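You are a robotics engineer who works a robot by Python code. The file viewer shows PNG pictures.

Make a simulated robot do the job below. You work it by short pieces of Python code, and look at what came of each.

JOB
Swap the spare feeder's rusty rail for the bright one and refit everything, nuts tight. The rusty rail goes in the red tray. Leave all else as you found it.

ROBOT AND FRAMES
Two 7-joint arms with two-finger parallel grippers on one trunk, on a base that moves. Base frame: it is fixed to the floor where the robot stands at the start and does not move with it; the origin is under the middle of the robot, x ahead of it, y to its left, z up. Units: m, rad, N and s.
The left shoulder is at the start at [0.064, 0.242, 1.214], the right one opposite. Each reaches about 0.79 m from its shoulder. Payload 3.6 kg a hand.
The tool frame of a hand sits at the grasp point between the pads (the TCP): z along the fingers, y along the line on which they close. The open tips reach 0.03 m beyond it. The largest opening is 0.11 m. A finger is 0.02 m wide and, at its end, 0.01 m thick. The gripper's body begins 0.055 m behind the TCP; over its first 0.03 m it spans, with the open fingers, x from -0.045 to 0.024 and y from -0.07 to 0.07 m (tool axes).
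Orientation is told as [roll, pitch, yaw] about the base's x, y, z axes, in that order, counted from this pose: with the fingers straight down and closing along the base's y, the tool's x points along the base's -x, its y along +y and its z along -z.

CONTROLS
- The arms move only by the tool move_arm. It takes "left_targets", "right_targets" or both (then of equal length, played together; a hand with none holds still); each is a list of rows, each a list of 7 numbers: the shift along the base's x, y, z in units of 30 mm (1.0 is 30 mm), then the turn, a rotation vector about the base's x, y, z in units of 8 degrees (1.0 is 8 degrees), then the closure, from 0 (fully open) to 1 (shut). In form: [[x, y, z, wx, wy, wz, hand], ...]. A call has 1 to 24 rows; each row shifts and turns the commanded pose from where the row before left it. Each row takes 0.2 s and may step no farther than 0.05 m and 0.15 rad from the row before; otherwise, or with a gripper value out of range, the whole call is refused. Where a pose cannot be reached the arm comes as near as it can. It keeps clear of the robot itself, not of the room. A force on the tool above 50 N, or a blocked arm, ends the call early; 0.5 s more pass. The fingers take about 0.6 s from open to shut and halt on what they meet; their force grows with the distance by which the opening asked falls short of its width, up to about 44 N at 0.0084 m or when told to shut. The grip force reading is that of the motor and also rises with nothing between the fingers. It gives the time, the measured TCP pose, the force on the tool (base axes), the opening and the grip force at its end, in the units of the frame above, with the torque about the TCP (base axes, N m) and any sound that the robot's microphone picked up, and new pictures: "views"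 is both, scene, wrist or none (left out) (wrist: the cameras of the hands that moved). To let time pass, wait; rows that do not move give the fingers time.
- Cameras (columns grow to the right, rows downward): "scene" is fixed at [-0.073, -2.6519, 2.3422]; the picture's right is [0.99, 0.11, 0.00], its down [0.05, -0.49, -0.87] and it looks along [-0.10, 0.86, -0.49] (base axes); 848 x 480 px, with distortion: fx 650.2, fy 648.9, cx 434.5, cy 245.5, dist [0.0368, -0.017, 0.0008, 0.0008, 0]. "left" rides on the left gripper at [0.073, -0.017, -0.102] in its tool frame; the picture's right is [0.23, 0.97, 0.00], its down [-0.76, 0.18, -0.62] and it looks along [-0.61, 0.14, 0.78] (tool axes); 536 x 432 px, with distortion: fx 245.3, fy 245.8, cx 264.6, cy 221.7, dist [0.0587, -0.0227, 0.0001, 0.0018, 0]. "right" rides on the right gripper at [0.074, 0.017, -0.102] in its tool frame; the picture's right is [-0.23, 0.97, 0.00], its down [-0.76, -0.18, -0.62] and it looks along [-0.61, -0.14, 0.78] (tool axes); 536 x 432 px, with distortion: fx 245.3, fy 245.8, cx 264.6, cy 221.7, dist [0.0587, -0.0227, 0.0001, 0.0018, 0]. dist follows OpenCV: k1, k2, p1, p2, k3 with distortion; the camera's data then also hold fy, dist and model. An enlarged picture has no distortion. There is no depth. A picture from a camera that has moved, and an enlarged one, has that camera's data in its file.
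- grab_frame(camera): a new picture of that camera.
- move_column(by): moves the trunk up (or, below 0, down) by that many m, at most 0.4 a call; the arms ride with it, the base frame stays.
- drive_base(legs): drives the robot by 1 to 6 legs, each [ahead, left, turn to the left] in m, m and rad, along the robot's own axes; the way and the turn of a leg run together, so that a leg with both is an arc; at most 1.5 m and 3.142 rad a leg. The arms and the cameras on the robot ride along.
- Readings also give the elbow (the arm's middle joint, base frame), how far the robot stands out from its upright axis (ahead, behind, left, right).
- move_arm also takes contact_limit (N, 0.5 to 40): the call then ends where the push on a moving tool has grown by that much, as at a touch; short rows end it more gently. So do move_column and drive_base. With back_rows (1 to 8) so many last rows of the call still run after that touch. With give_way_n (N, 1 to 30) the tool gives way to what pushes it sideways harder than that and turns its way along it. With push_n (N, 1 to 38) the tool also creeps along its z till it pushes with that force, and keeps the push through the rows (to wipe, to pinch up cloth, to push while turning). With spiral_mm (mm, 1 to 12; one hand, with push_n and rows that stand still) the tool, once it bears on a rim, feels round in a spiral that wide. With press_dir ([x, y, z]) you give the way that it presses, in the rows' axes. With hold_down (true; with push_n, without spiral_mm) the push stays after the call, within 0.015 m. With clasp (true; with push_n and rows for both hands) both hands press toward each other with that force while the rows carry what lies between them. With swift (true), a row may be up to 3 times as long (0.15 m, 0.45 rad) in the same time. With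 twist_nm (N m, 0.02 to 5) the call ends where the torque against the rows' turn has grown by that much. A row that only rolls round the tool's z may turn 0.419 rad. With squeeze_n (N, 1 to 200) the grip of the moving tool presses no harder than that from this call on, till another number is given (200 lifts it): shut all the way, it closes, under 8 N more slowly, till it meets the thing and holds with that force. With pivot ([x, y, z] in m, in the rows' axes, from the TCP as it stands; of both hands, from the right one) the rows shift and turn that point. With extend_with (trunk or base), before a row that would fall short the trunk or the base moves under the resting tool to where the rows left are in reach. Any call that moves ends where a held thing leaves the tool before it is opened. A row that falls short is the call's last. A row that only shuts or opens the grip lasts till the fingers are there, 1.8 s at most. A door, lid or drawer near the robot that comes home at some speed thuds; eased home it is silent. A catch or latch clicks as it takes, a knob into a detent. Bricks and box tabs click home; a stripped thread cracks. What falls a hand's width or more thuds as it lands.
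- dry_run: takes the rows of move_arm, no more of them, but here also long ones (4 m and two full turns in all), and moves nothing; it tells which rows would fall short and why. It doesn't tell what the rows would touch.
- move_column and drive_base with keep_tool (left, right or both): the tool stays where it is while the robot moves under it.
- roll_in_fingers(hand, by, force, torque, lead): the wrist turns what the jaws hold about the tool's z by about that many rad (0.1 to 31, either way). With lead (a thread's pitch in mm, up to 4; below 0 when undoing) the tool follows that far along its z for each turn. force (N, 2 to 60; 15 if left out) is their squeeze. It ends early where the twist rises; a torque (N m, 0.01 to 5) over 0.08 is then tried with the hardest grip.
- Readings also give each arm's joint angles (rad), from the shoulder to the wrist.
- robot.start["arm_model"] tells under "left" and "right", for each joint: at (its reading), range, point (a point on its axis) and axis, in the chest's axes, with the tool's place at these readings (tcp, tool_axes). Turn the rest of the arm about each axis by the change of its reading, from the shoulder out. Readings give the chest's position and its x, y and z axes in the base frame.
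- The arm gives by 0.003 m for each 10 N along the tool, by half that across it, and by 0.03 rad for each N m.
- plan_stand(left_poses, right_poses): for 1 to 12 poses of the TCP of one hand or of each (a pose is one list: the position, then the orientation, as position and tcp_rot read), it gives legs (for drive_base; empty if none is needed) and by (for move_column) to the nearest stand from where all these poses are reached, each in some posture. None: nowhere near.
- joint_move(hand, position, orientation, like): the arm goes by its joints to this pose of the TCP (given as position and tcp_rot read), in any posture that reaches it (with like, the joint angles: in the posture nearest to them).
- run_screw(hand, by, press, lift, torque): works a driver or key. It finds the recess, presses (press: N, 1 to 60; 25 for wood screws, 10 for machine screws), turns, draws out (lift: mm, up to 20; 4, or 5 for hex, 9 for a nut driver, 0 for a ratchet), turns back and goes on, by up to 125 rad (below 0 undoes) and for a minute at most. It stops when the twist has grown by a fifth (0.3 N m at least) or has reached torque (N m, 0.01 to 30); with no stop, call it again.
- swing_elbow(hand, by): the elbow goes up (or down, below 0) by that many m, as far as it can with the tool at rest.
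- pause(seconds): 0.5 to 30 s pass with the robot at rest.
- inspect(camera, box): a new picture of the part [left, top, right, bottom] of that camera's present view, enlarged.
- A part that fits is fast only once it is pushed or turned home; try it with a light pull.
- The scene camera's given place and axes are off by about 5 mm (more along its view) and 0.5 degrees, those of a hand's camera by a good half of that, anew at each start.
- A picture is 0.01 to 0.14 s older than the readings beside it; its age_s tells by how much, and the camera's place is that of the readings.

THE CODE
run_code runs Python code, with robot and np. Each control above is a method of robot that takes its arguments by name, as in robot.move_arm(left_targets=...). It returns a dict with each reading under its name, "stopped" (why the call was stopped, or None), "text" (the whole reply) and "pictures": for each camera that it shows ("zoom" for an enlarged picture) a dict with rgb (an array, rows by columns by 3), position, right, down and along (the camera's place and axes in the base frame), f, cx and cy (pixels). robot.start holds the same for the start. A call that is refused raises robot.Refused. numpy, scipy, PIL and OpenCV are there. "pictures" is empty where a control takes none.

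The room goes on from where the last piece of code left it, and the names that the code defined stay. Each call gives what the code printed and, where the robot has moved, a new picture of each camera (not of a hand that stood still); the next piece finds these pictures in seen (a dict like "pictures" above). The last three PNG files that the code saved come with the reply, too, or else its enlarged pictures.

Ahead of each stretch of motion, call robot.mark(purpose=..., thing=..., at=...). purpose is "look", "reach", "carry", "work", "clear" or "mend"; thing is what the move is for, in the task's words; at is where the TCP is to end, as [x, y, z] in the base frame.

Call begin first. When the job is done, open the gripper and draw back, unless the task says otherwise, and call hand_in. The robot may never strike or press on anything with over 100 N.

Request:
begin()

```text
The code runs in /workdir/runs/start0.
time: 0.0
left_position: [0.3498, 0.0107, 1.0197]
left_tcp_rot: [0.001, 0.001, 0.0]
left_ft_force: [0.7, 0.3, -0.1]
left_wrist_torque: [-0.02, 0.02, -0.01]
left_width: 0.1101
left_grip_force: 0.0
left_joint angles: [1.787, 0.274, -1.676, 2.033, 2.161, -1.759, 2.297]
left_elbow: [0.368, 0.2998, 1.2423]
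right_position: [0.231, -0.5562, 1.0162]
right_tcp_rot: [0.001, 0.001, 0.001]
right_ft_force: [0.2, -0.2, -0.4]
right_wrist_torque: [0.0, -0.01, 0.01]
right_width: 0.1101
right_grip_force: 0.0
right_joint angles: [1.487, 0.11, 1.478, 2.073, 0.915, 2.211, 0.195]
right_elbow: [0.3667, -0.3061, 1.1531]
trunk travel left (down, up): [-0.329, 0.434]
robot x, y, heading: [-0.0022, 0.0023, -0.003]
stands out: [0.438, 0.277, 0.357, 0.626]
chest position: [0.0453, 0.0008, 1.2161]
chest axes: [[0.9924, 0.0, -0.1228], [0.0, 1.0, 0.0002], [0.1228, -0.0001, 0.9924]]
at 0 s; pictures: scene, right, left
```

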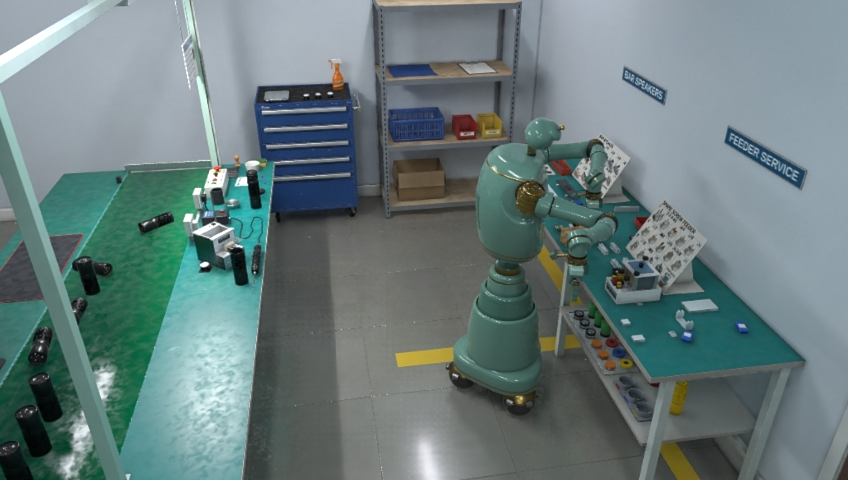

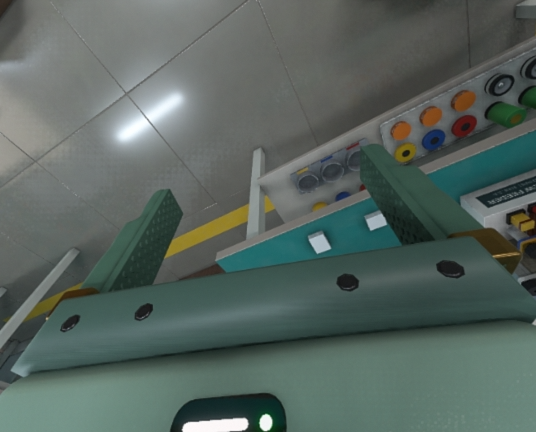

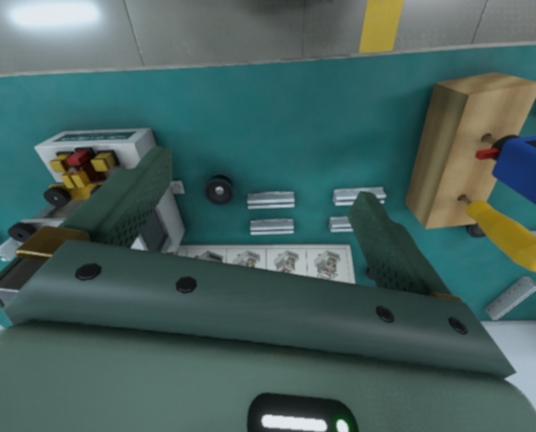

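```python
from PIL import Image
import os
print(robot.start.keys())
for k,v in robot.start['pictures'].items():
    print(k,{a:(b if a!='rgb' else b.shape) for a,b in v.items()})
print(robot.start['arm_model'])
def save(p,name,scale=1):
    im=Image.fromarray(p['rgb'] if isinstance(p,dict) else p)
    if scale!=1: im=im.resize((int(im.width*scale),int(im.height*scale)),Image.LANCZOS)
    im.save(name)
r=robot.inspect(camera='scene',box=[560,200,760,350]); z1=r['pictures']['zoom']; save(z1,'a.png')
r=robot.inspect(camera='scene',box=[600,240,690,310]); z2=r['pictures']['zoom']; save(z2,'b.png')
r=robot.inspect(camera='scene',box=[520,120,680,260]); z3=r['pictures']['zoom']; save(z3,'c.png')
print(r['text'])
print({a:(b if a!='rgb' else b.shape) for a,b in z3.items()})
```

```text
dict_keys(['stopped', 'text', 'time', 'left_position', 'left_tcp_rot', 'left_ft_force', 'left_wrist_torque', 'left_width', 'left_grip_force', 'left_joint angles', 'left_elbow', 'right_position', 'right_tcp_rot', 'right_ft_force', 'right_wrist_torque', 'right_width', 'right_grip_force', 'right_joint angles', 'right_elbow', 'trunk travel left (down, up)', 'robot x, y, heading', 'stands out', 'chest position', 'chest axes', 'pictures', 'arm_model'])
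scene {'position': array([-0.073 , -2.6519,  2.3422]), 'right': array([0.9939, 0.11  , 0.    ]), 'down': array([ 0.0542, -0.4901, -0.87  ]), 'along': array([-0.0957,  0.8647, -0.4931]), 'f': 650.2, 'cx': 434.5, 'cy': 245.5, 'fy': 648.9, 'dist': array([ 0.0368, -0.017 ,  0.0008,  0.0008,  0.    ]), 'model': 'radial', 'age_s': 0.084, 'rgb': (480, 848, 3)}
right {'position': array([ 0.1595, -0.5403,  1.1184]), 'right': array([0.2281, 0.9736, 0.0014]), 'down': array([ 0.7619, -0.1793,  0.6224]), 'along': array([ 0.6062, -0.141 , -0.7827]), 'f': 245.3, 'cx': 264.6, 'cy': 221.7, 'fy': 245.8, 'dist': array([ 0.0587, -0.0227,  0.0001,  0.0018,  0.    ]), 'model': 'radial', 'age_s': 0.035, 'rgb': (432, 536, 3)}
left {'position': array([ 0.276 , -0.0063,  1.1216]), 'right': array([-2.266e-01,  9.740e-01,  3.000e-04]), 'down': array([0.7621, 0.1772, 0.6227]), 'along': array([ 0.6065,  0.1413, -0.7825]), 'f': 245.3, 'cx': 264.6, 'cy': 221.7, 'fy': 245.8, 'dist': array([ 0.0587, -0.0227,  0.0001,  0.0018,  0.    ]), 'model': 'radial', 'age_s': 0.032, 'rgb': (432, 536, 3)}
{'left': {'at': [1.78757, 0.27349, -1.67499, 2.03313, 2.16107, -1.75894, 2.29668], 'range': [[-1.15192, 2.96706], [-0.40143, 2.56563], [-2.56563, 2.56563], [0.03491, 2.51327], [-2.86234, 2.86234], [-2.86234, 2.86234], [-3.00197, 3.00197]], 'point': [[0.0194, 0.1739, 0.0002], [0.0194, 0.2419, 0.0002], [0.1074, 0.2672, 0.0196], [0.321, 0.2983, 0.0636], [0.3341, 0.2028, 0.0563], [0.3019, 0.0113, 0.0306], [0.3086, 0.0113, -0.024]], 'axis': [[0.0, -1.0, 0.0001], [-0.2155, 0.0001, 0.9765], [-0.9402, -0.2701, -0.2074], [0.1869, 0.1, -0.9773], [0.1646, 0.9776, 0.1315], [-0.7045, 0.5742, 0.4172], [-0.1226, -0.0004, 0.9925]], 'slides': [False, False, False, False, False, False, False], 'tcp': [0.3252, 0.0114, -0.158], 'tool_axes':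 [[-0.9925, -0.0007, -0.1226], [-0.0008, 1.0, 0.0003], [0.1226, 0.0004, -0.9925]]}, 'right': {'at': [1.48615, 0.11048, 1.4776, 2.07432, 0.91403, 2.21186, 0.1953], 'range': [[-1.15192, 2.96706], [-0.40143, 2.56563], [-2.56563, 2.56563], [0.03491, 2.51327], [-2.86234, 2.86234], [-2.86234, 2.86234], [-3.00197, 3.00197]], 'point': [[0.0194, -0.1735, 0.0002], [0.0194, -0.2415, 0.0002], [0.1121, -0.2518, -0.0076], [0.3254, -0.3048, -0.0228], [0.297, -0.3965, -0.0116], [0.186, -0.5558, 0.0138], [0.1928, -0.5559, -0.0407]], 'axis': [[0.0, -1.0, 0.0001], [-0.084, -0.0001, -0.9965], [0.9904, -0.1103, -0.0835], [-0.0939, -0.0927, -0.9913], [-0.5668, -0.8136, 0.1298], [0.2282, -0.8496, -0.4755], [0.1229, -0.0002, -0.9924]], 'slides': [False, False, False, False, False, False, False], 'tcp': [0.2094, -0.5559, -0.1747], 'tool_axes': [[-0.9924, 0.0, -0.1229], [0.0, 1.0, -0.0002], [0.1229, -0.0002, -0.9924]]}}
3.44 times; it has an f, cx and cy of its own
{'position': array([-0.073 , -2.6519,  2.3422]), 'right': array([0.9939, 0.11  , 0.    ]), 'down': array([ 0.0542, -0.4901, -0.87  ]), 'along': array([-0.0957,  0.8647, -0.4931]), 'f': 2237.0, 'cx': -142.7, 'cy': 431.8, 'age_s': 0.084, 'rgb': (482, 848, 3)}
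at 0 s; pictures: a.png, b.png, c.png
```

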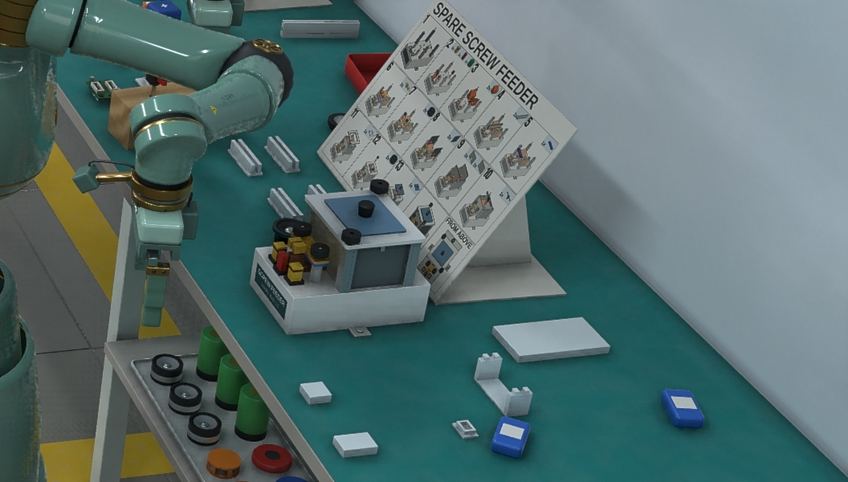

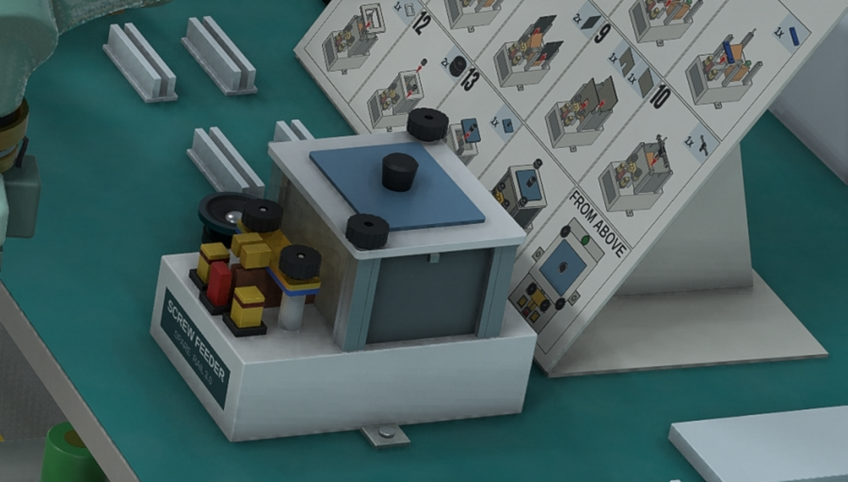

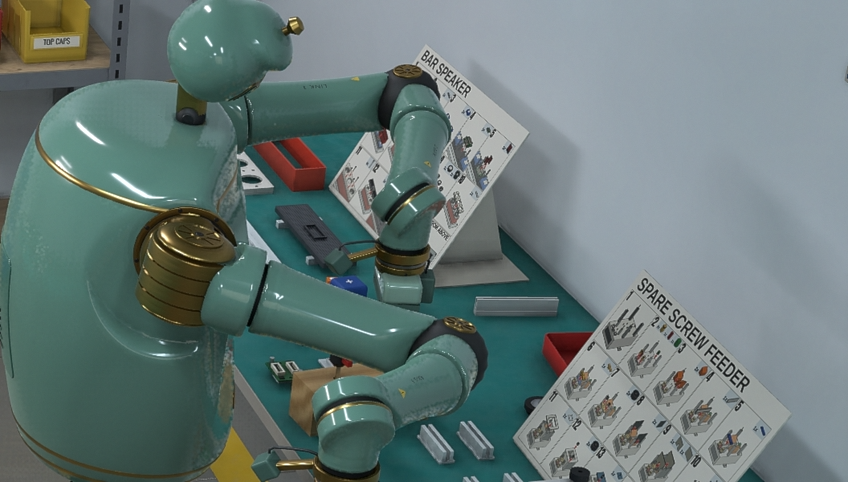

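```python
def zoom(cam,box,name,scale=1):
    r=robot.inspect(camera=cam,box=box); z=r['pictures']['zoom']; save(z,name,scale); return z
z=zoom('scene',[632,198,710,262],'a.png',1.6)
z=zoom('scene',[622,230,700,294],'b.png',1.6)
z=zoom('scene',[600,252,665,305],'c.png',1.6)
print(z['rgb'].shape)
```

```text
(482, 848, 3)
at 0 s; pictures: a.png, b.png, c.png
```

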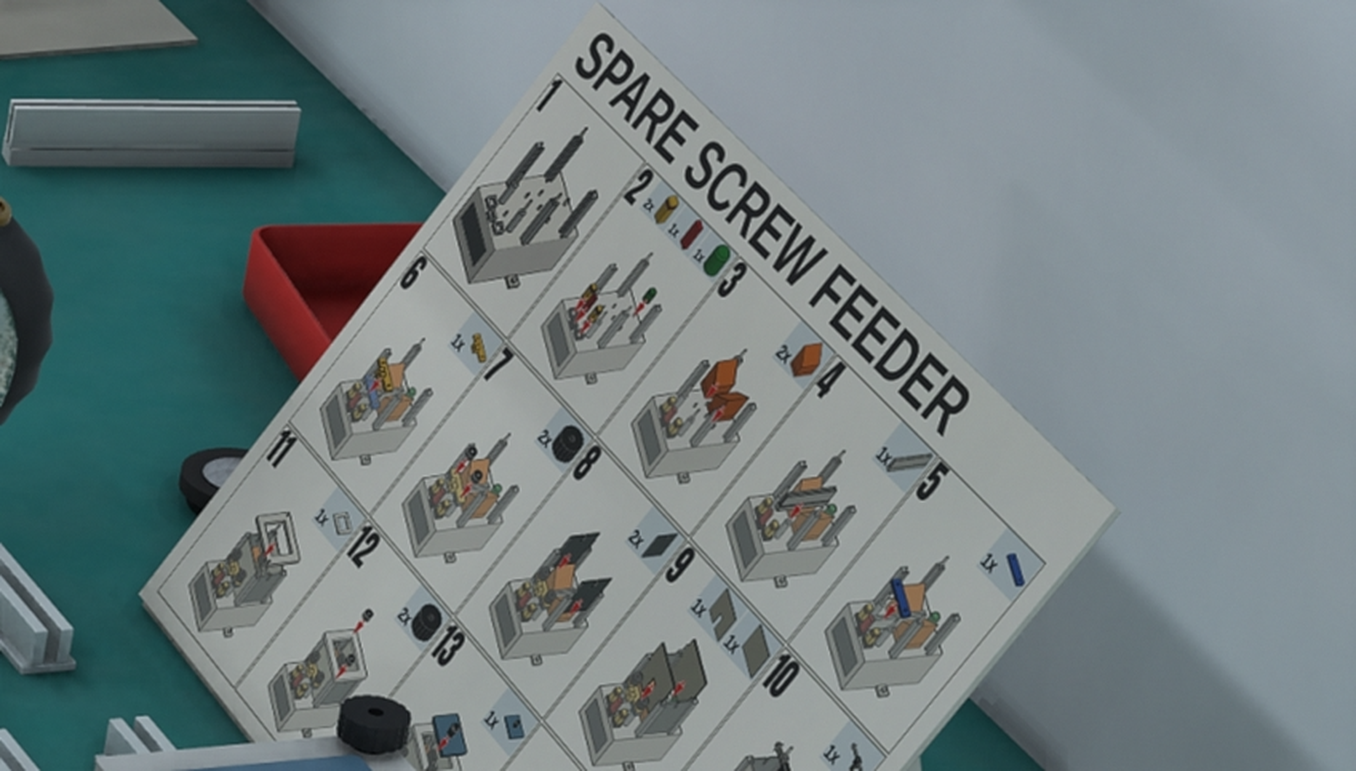

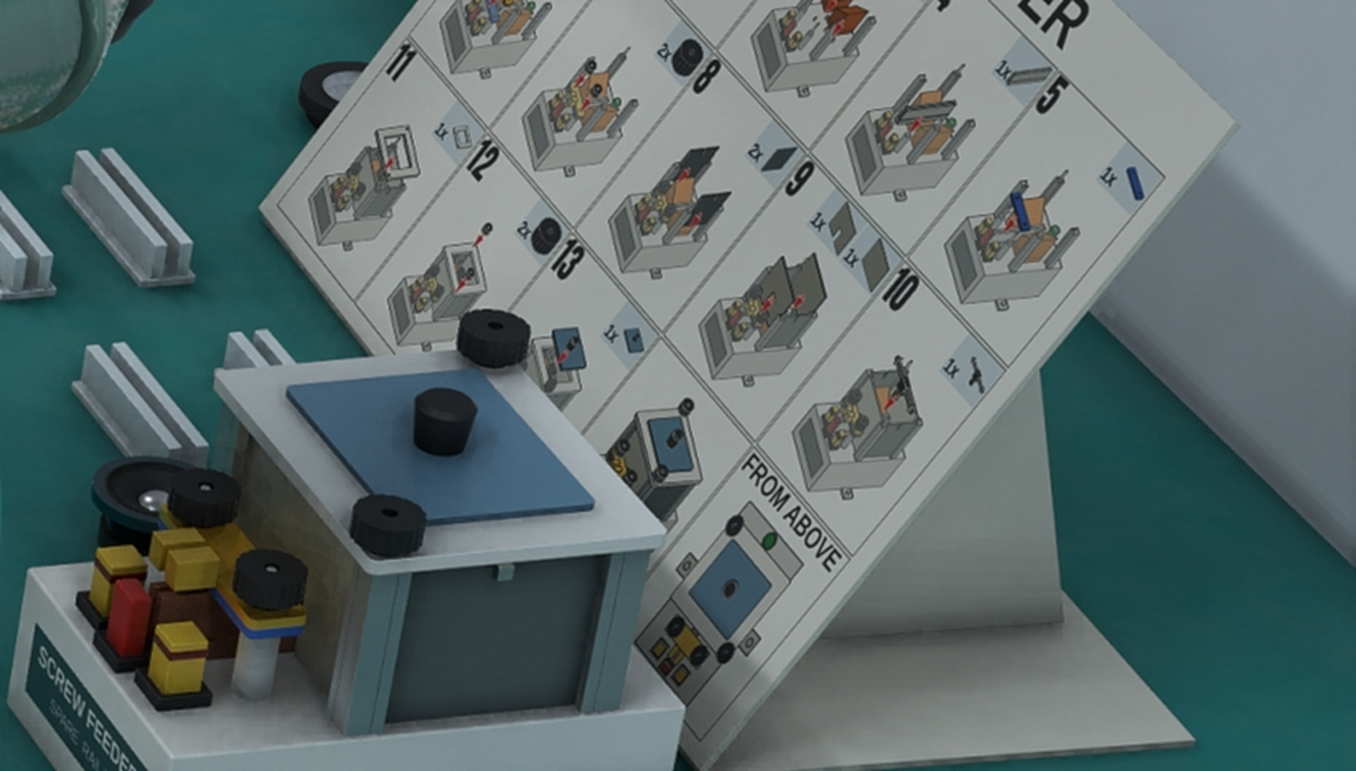

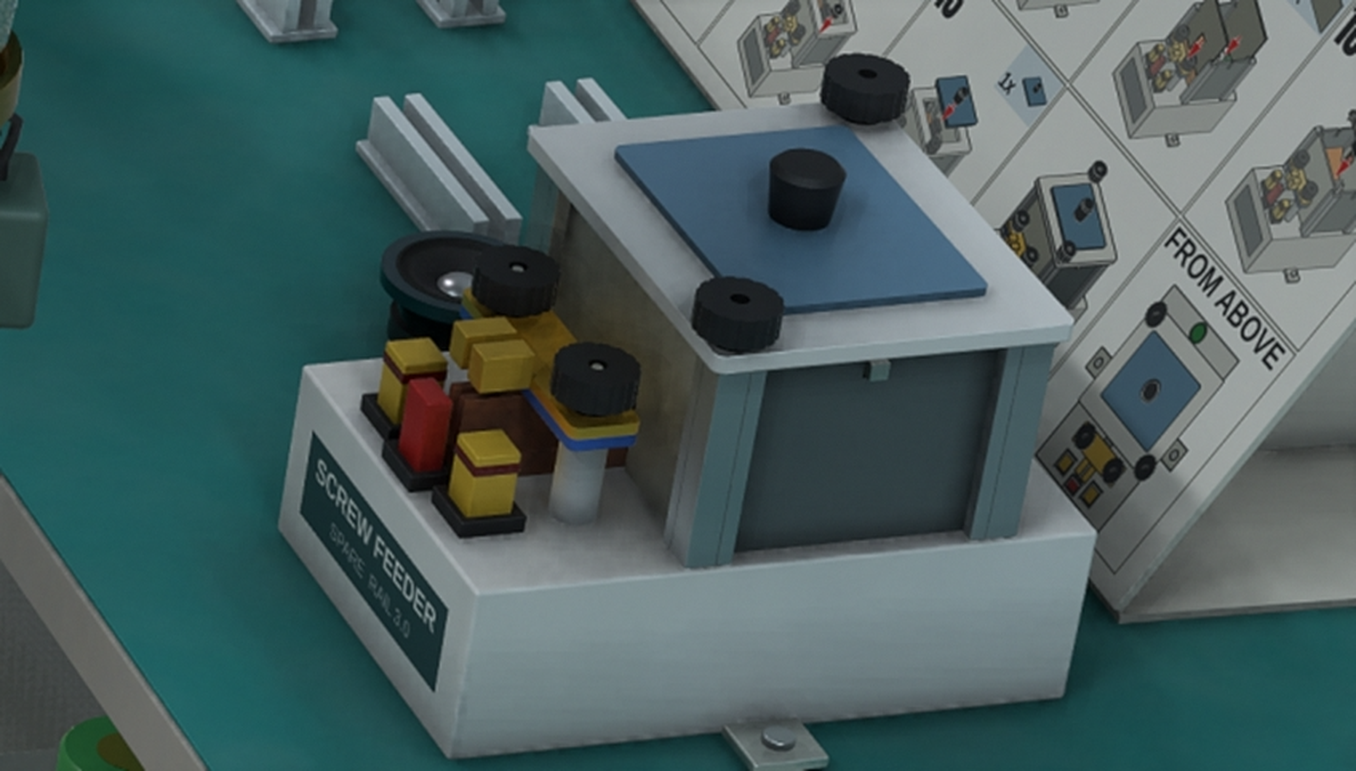

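```python
z=zoom('left',[0,100,200,260],'a.png',1.6)
z=zoom('left',[170,150,400,300],'b.png',1.6)
z=zoom('left',[336,60,536,330],'c.png',1.6)
print(z['rgb'].shape)
```

```text
(434, 536, 3)
at 0 s; pictures: a.png, b.png, c.png
```

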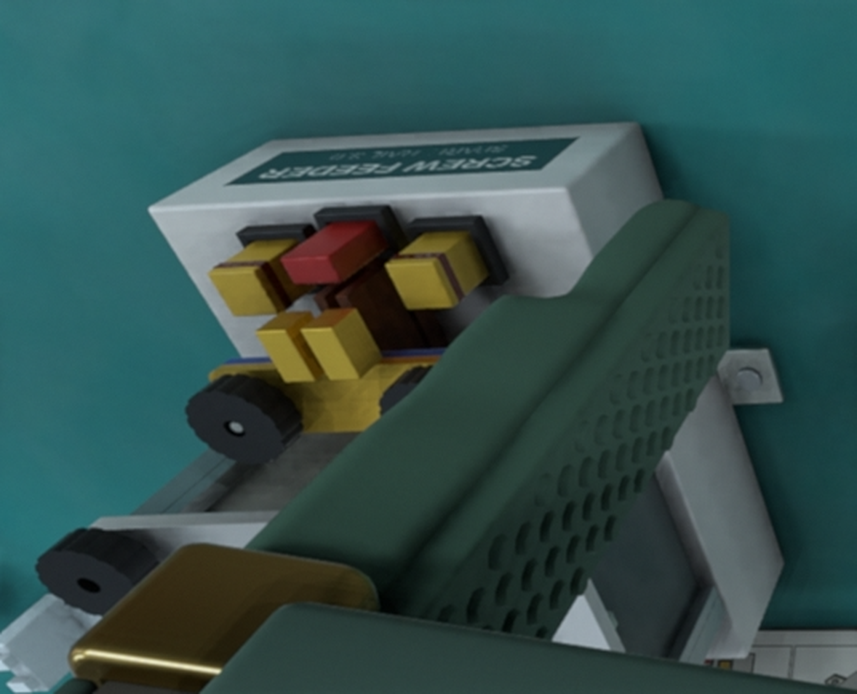

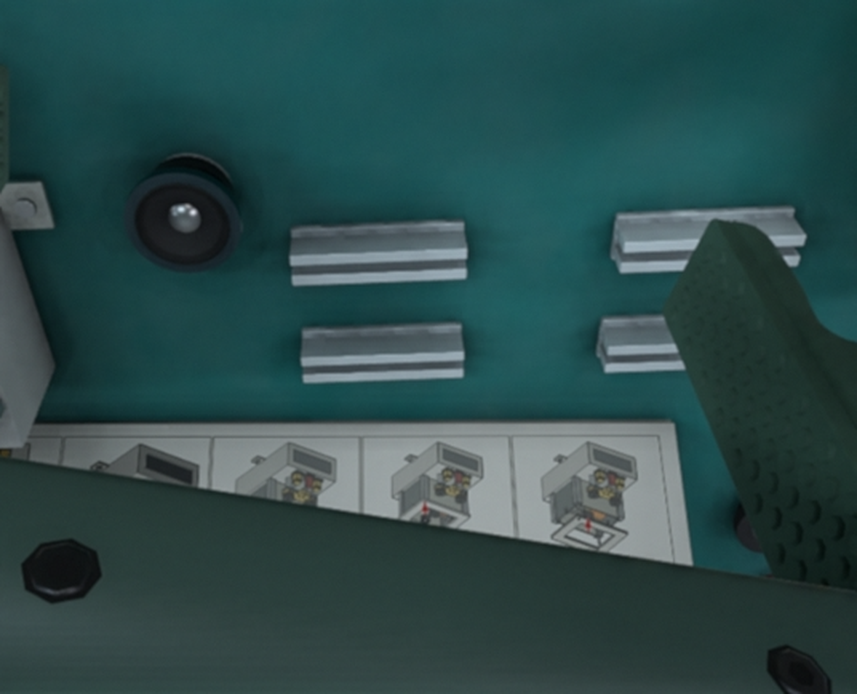

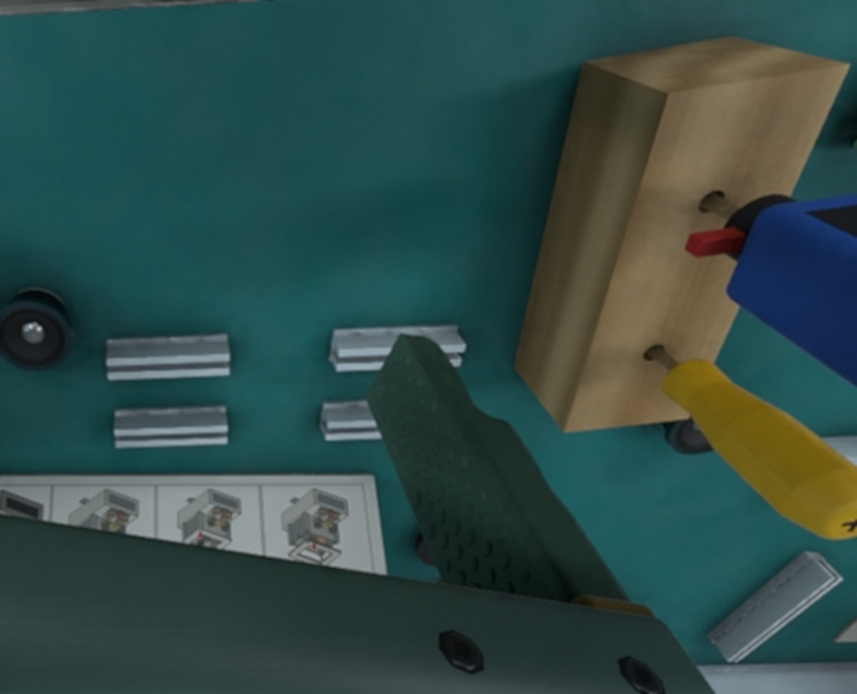

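```python
import cv2
from scipy.spatial.transform import Rotation as Rot
np.set_printoptions(precision=4,suppress=True)
def ray(p,u,v):
    fx=p['f']; fy=p.get('fy',fx)
    if 'dist' in p and p['dist'] is not None:
        K=np.array([[fx,0,p['cx']],[0,fy,p['cy']],[0,0,1.]])
        x,y=cv2.undistortPoints(np.array([[[u,v]]],float),K,np.array(p['dist'],float))[0,0]
    else:
        x=(u-p['cx'])/fx; y=(v-p['cy'])/fy
    d=x*np.array(p['right'])+y*np.array(p['down'])+np.array(p['along'])
    return np.array(p['position'],float),d/np.linalg.norm(d)
def onz(p,u,v,z):
    o,d=ray(p,u,v); return o+d*(z-o[2])/d[2]
def tri(*obs):
    A=np.zeros((3,3));b=np.zeros(3);rs=[]
    for p,u,v in obs:
        o,d=ray(p,u,v);M=np.eye(3)-np.outer(d,d);A+=M;b+=M@o;rs.append((o,M))
    X=np.linalg.solve(A,b)
    return X,[round(float(np.linalg.norm(M@(X-o))),4) for o,M in rs]
def proj(p,X):
    X=np.atleast_2d(np.array(X,float))-np.array(p['position'])
    c=np.stack([X@np.array(p['right']),X@np.array(p['down']),X@np.array(p['along'])],1)
    fx=p['f']; fy=p.get('fy',fx)
    K=np.array([[fx,0,p['cx']],[0,fy,p['cy']],[0,0,1.]])
    dist=np.array(p['dist'],float) if p.get('dist') is not None else np.zeros(5)
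    return cv2.projectPoints(c,np.zeros(3),np.zeros(3),K,dist)[0][:,0]
S=zoom('scene',[600,252,665,305],'a.png',1.6)
L=zoom('left',[0,100,200,260],'b.png',1.6)
s=1.6
def q(p,u,v,s=1.6): return (p,(u+.5)/s-.5,(v+.5)/s-.5)
print('top front left corner',tri(q(S,305,367),q(L,570,188)))
print('top front right corner',tri(q(S,478,595),q(L,149,208)))
print('bot front right corner',tri(q(S,453,757),q(L,272,141)))
print('bot front left corner',tri(q(S,279,525),q(L,638,122)))
print('front nut right',tri(q(S,597,365),q(L,235,428)))
print('top nut',tri(q(S,739,298),q(L,89,584)))
```

```text
top front left corner (array([ 0.4232, -0.1432,  0.8028]), [0.01, 0.01])
top front right corner (array([ 0.458 , -0.2663,  0.804 ]), [0.0096, 0.0096])
bot front right corner (array([ 0.4585, -0.2661,  0.7455]), [0.0091, 0.0091])
bot front left corner (array([ 0.4228, -0.1436,  0.7448]), [0.0099, 0.0099])
front nut right (array([ 0.4909, -0.2187,  0.8578]), [0.01, 0.01])
top nut (array([ 0.5217, -0.2394,  0.8966]), [0.0095, 0.0095])
at 0 s; pictures: a.png, b.png
```

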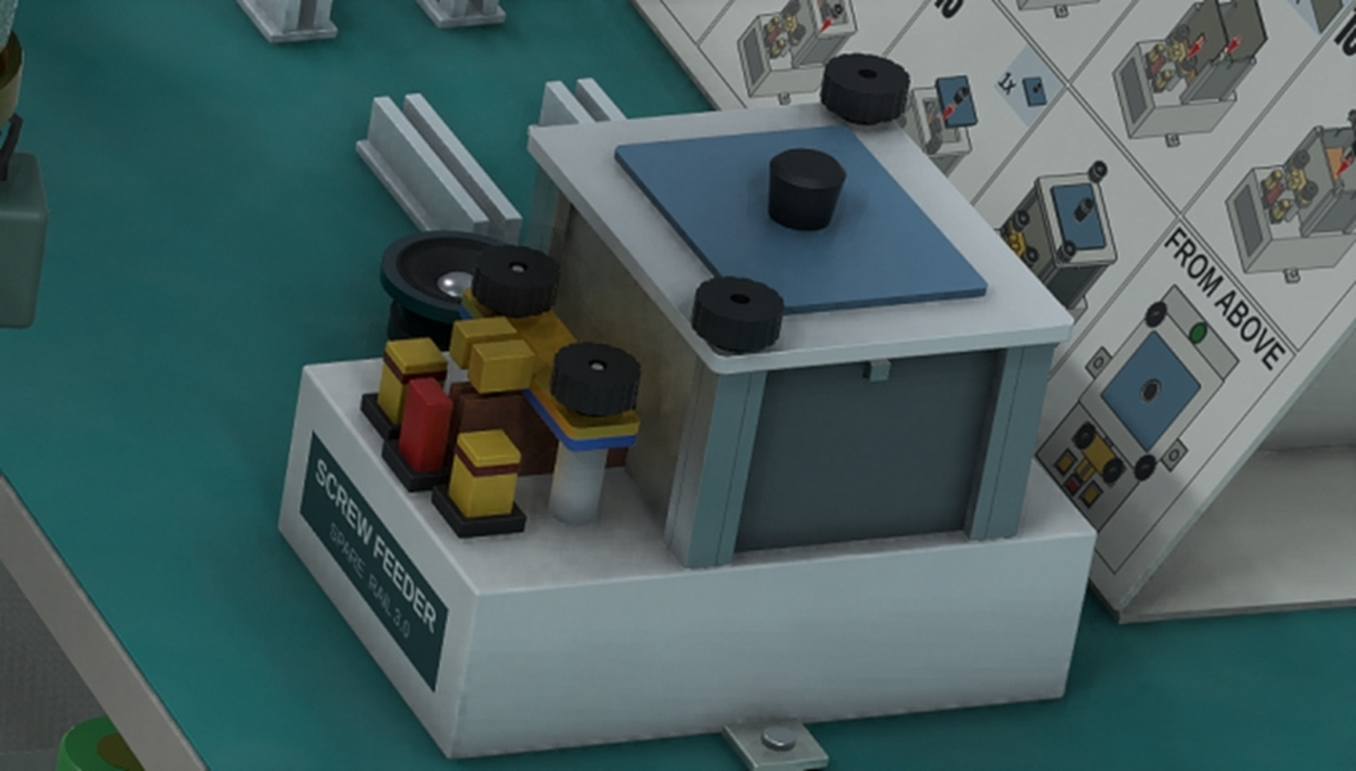

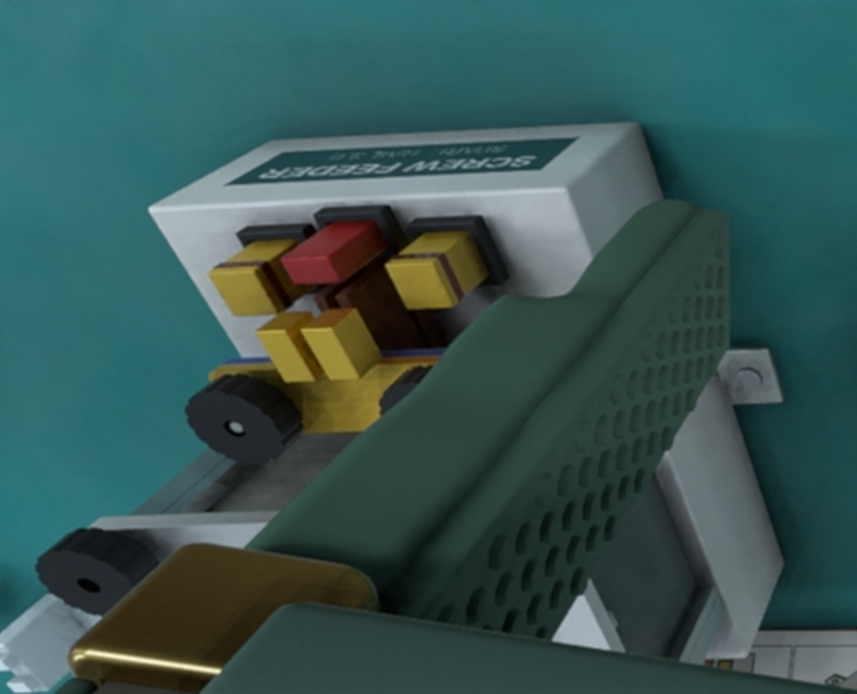

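```python
from PIL import ImageDraw
def ortho(p,z,xr,yr,res,grid=0.1):
    xs=np.arange(xr[1],xr[0],-res); ys=np.arange(yr[1],yr[0],-res)
    X,Y=np.meshgrid(xs,ys,indexing='ij')
    P=np.stack([X.ravel(),Y.ravel(),np.full(X.size,z)],1)
    c=P-np.array(p['position']); c=np.stack([c@np.array(p['right']),c@np.array(p['down']),c@np.array(p['along'])],1)
    x=c[:,0]/c[:,2];y=c[:,1]/c[:,2]
    bad=(c[:,2]<=0)|(x*x+y*y>2.2)
    if p.get('dist') is not None:
        k1,k2,p1,p2,k3=p['dist'];r2=x*x+y*y;k=1+k1*r2+k2*r2*r2
        x,y=x*k+2*p1*x*y+p2*(r2+2*x*x),y*k+p1*(r2+2*y*y)+2*p2*x*y
    u=p['f']*x+p['cx'];v=p.get('fy',p['f'])*y+p['cy'];u[bad]=-5
    im=cv2.remap(p['rgb'],u.reshape(X.shape).astype(np.float32),v.reshape(X.shape).astype(np.float32),cv2.INTER_CUBIC)
    im=Image.fromarray(im);d=ImageDraw.Draw(im)
    if grid:
        for gx in np.arange(np.ceil(xr[0]/grid)*grid,xr[1],grid):
            r=(xr[1]-gx)/res;d.line([(0,r),(im.width,r)],fill=(255,255,0),width=1);d.text((2,r+1),'%.2f'%gx,fill=(255,255,0))
        for gy in np.arange(np.ceil(yr[0]/grid)*grid,yr[1],grid):
            cc=(yr[1]-gy)/res;d.line([(cc,0),(cc,im.height)],fill=(255,255,0),width=1);d.text((cc+2,2),'%.2f'%gy,fill=(255,255,0))
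    return im
SW=robot.inspect(camera='scene',box=[530,150,790,350])['pictures']['zoom']
ortho(SW,0.745,(0.1,1.1),(-0.8,0.8),0.0012).save('a.png')
ortho(robot.start['pictures']['left'],0.745,(0.1,1.1),(-0.8,0.8),0.0012).save('b.png')
z=zoom('scene',[590,190,680,250],'c.png',1.6)
```

```text
at 0 s; pictures: a.png, b.png, c.png
```

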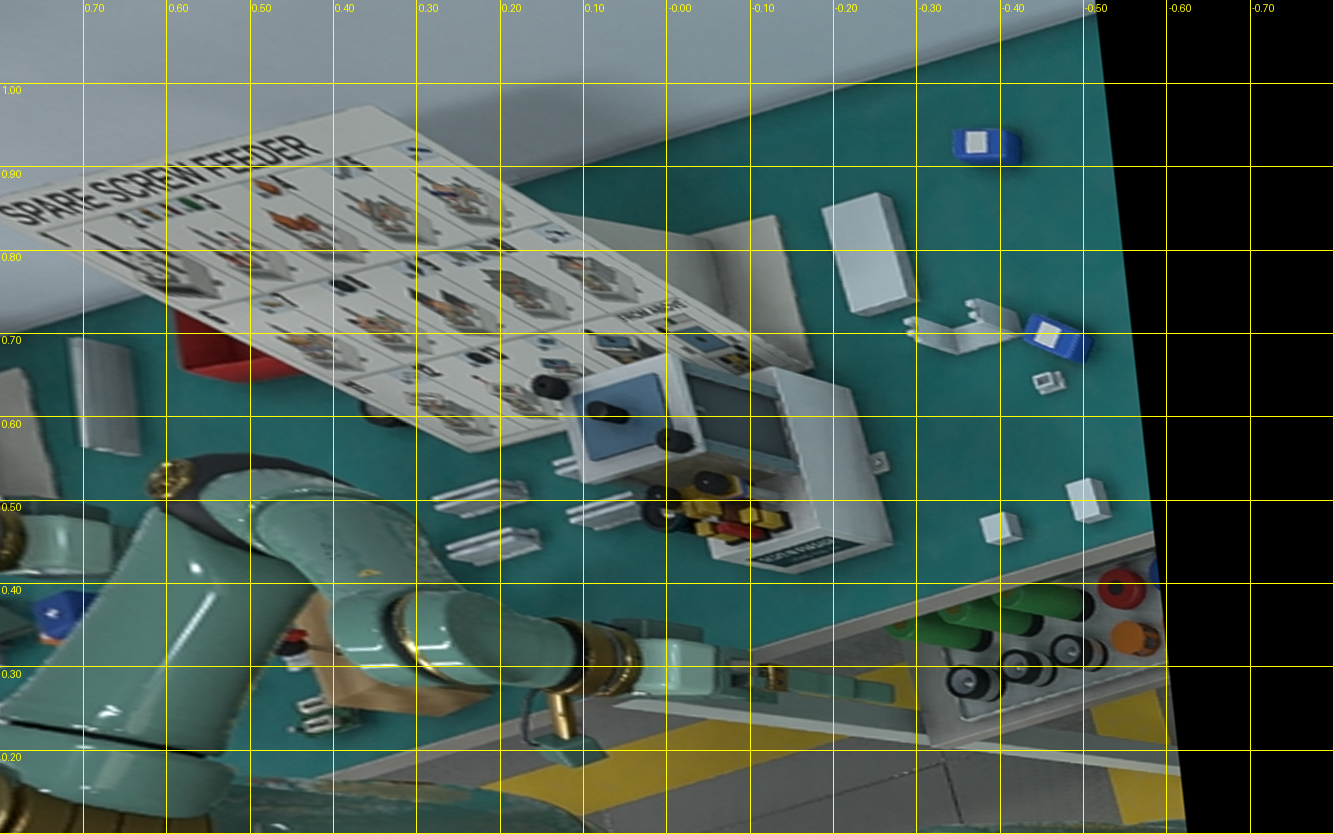

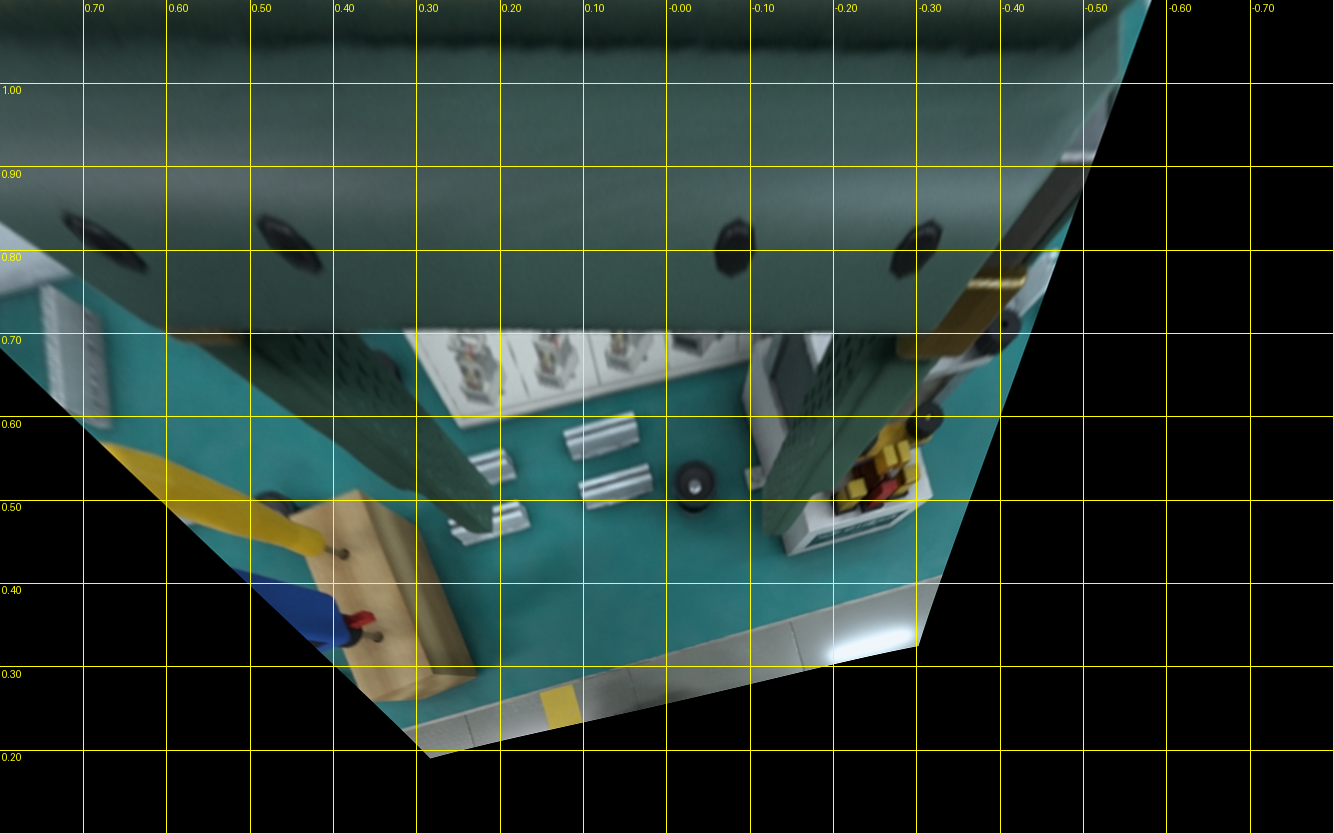

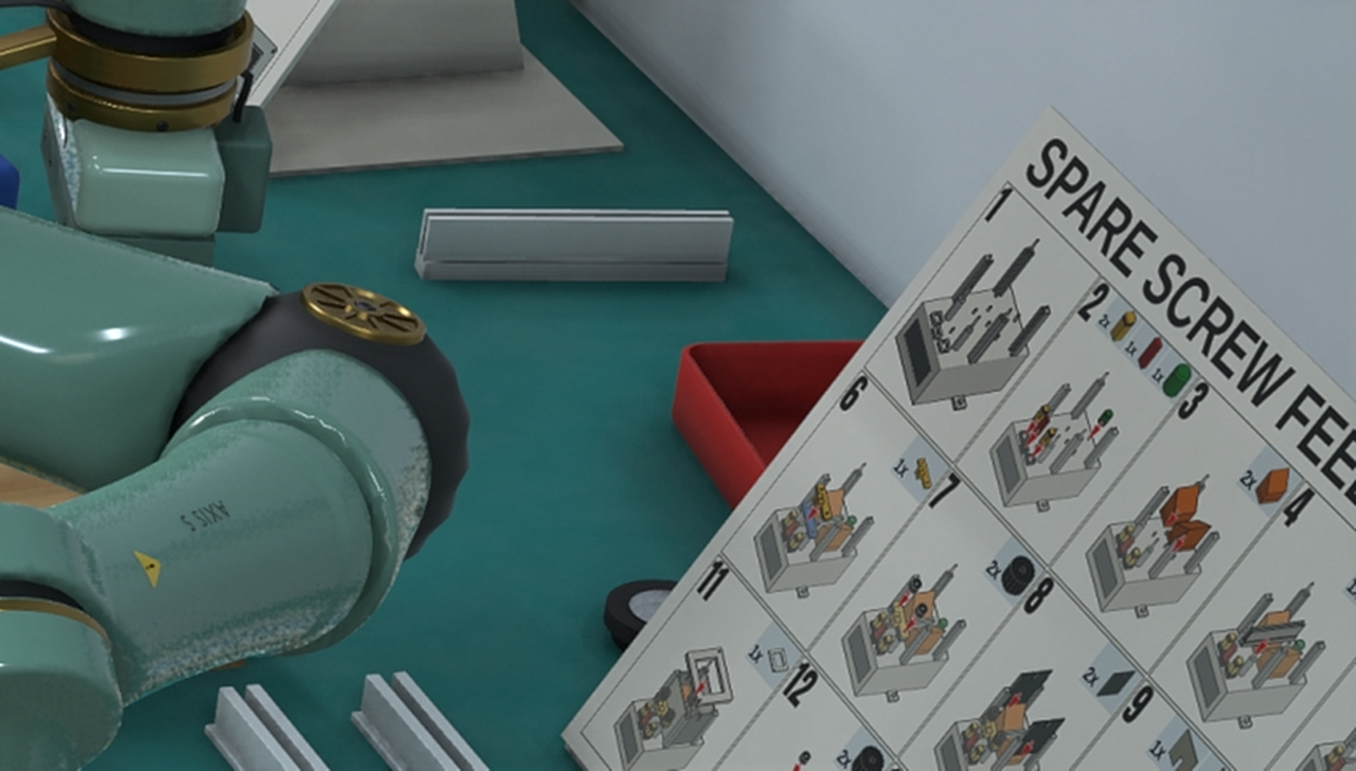

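```python
z=zoom('scene',[610,285,751,365],'a.png',1.8)
# rectify the sheet
Z=robot.inspect(camera='scene',box=[590,198,750,300])['pictures']['zoom']
save(Z,'b.png',1.8)
print(Z['f'])
z=zoom('scene',[520,140,620,220],'c.png',1.6)
```

```text
3074.6
at 0 s; pictures: a.png, b.png, c.png
```

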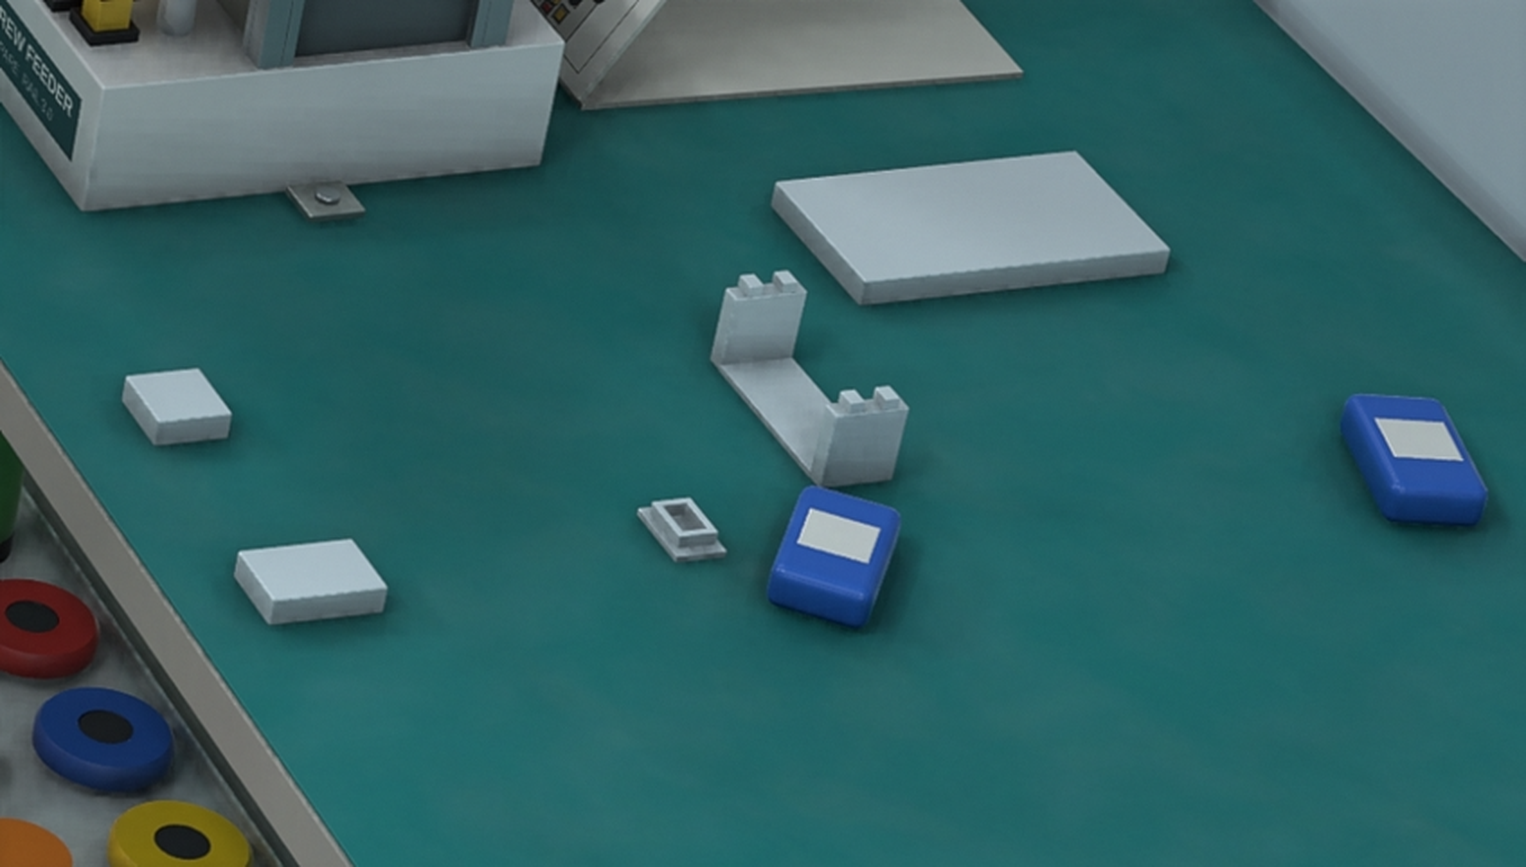

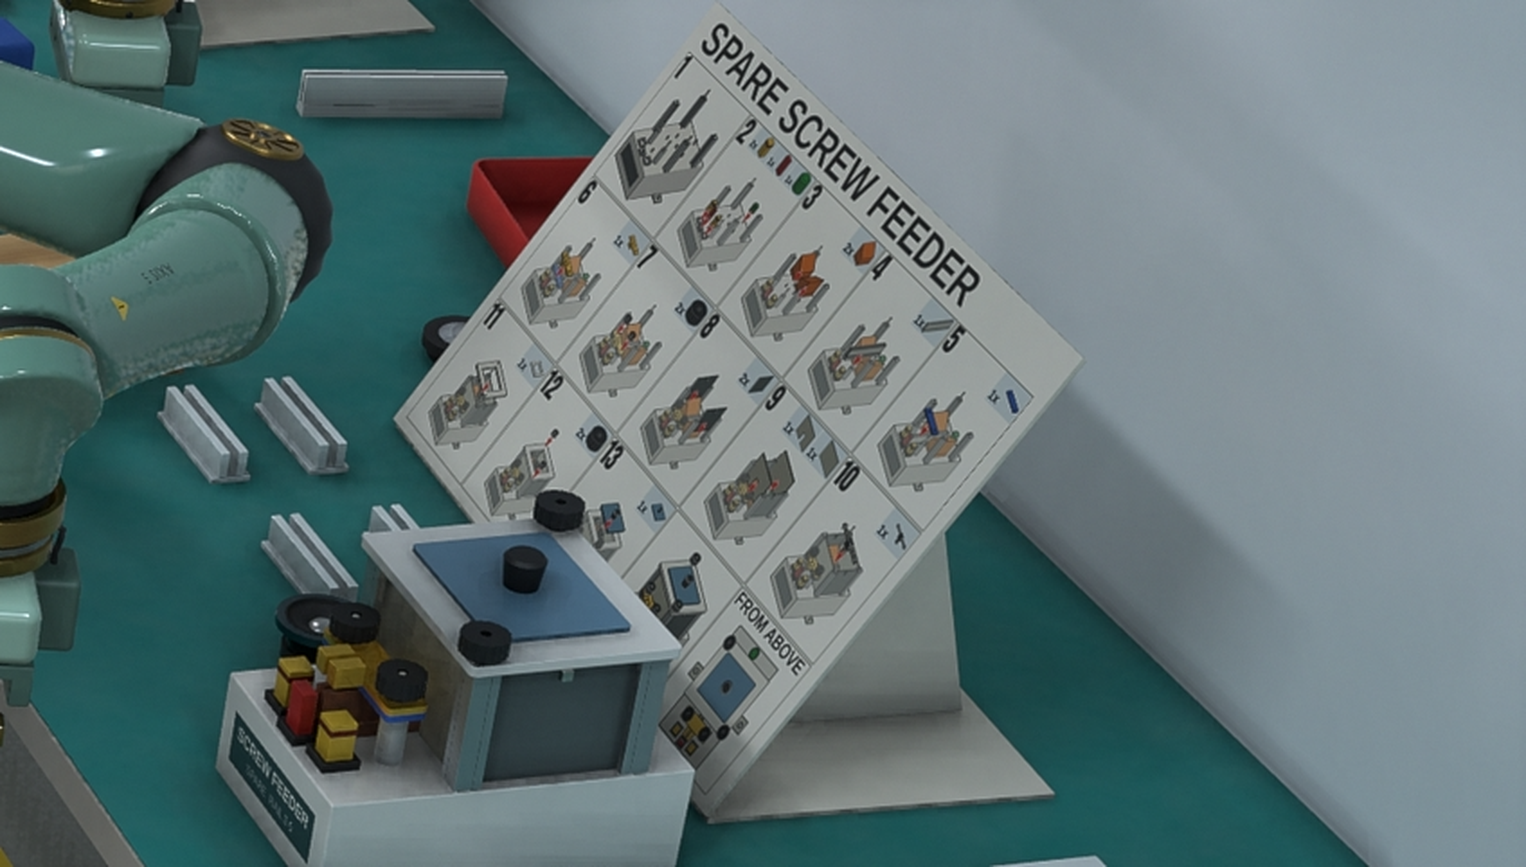

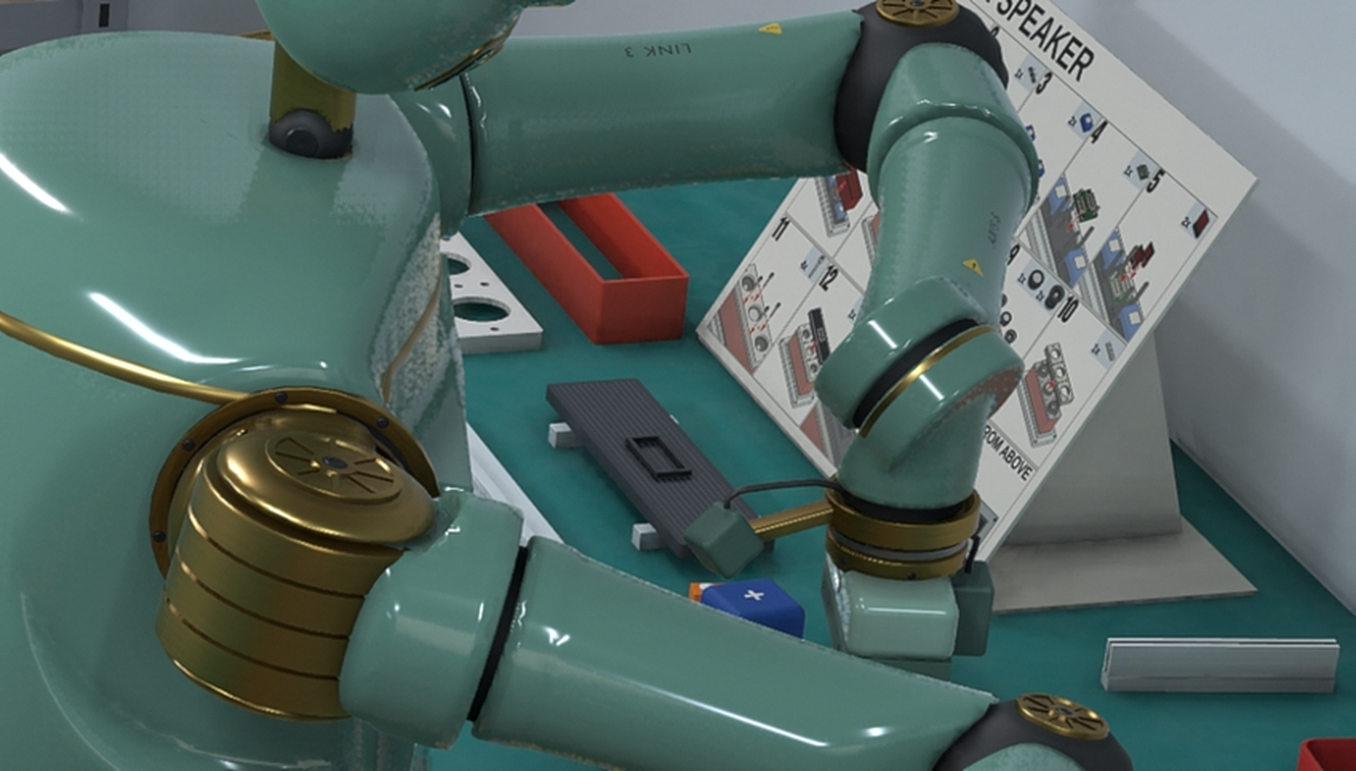

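```python
def zavg(cam,box,n=4):
    ps=[robot.inspect(camera=cam,box=box)['pictures']['zoom'] for i in range(n)]
    p=dict(ps[0]); p['rgb']=np.mean([x['rgb'].astype(np.float32) for x in ps],0).round().astype(np.uint8); return p
A=zavg('scene',[620,199,720,279],6); B=zavg('scene',[620,225,720,305],6)
def norm(p,u,v): return [(u-p['cx'])/p['f'],(v-p['cy'])/p['f']]
cs=[(717,3),(1084,357),(704,813),(395,419)]
cn=np.array([norm(Z,(u+.5)/1.8-.5,(v+.5)/1.8-.5) for u,v in cs],np.float32)
W,H=2400,1750
Hm=cv2.getPerspectiveTransform(np.array([[0,0],[W,0],[W,H],[0,H]],np.float32),cn)
def warp(p):
    K=np.array([[p['f'],0,p['cx']],[0,p['f'],p['cy']],[0,0,1]])
    return cv2.warpPerspective(p['rgb'],K@Hm,(W,H),flags=cv2.WARP_INVERSE_MAP|cv2.INTER_LANCZOS4)
wa,wb=warp(A),warp(B)
sh=np.where(wa.sum(2,keepdims=True)>0,wa,wb)
Image.fromarray(sh[150:1250,0:1450]).save('a.png'); Image.fromarray(sh[150:1250,950:2400]).save('b.png');Image.fromarray(sh[1150:,:]).resize((1800,450)).save('c.png')
```

```text
at 0 s; pictures: a.png, b.png, c.png
```

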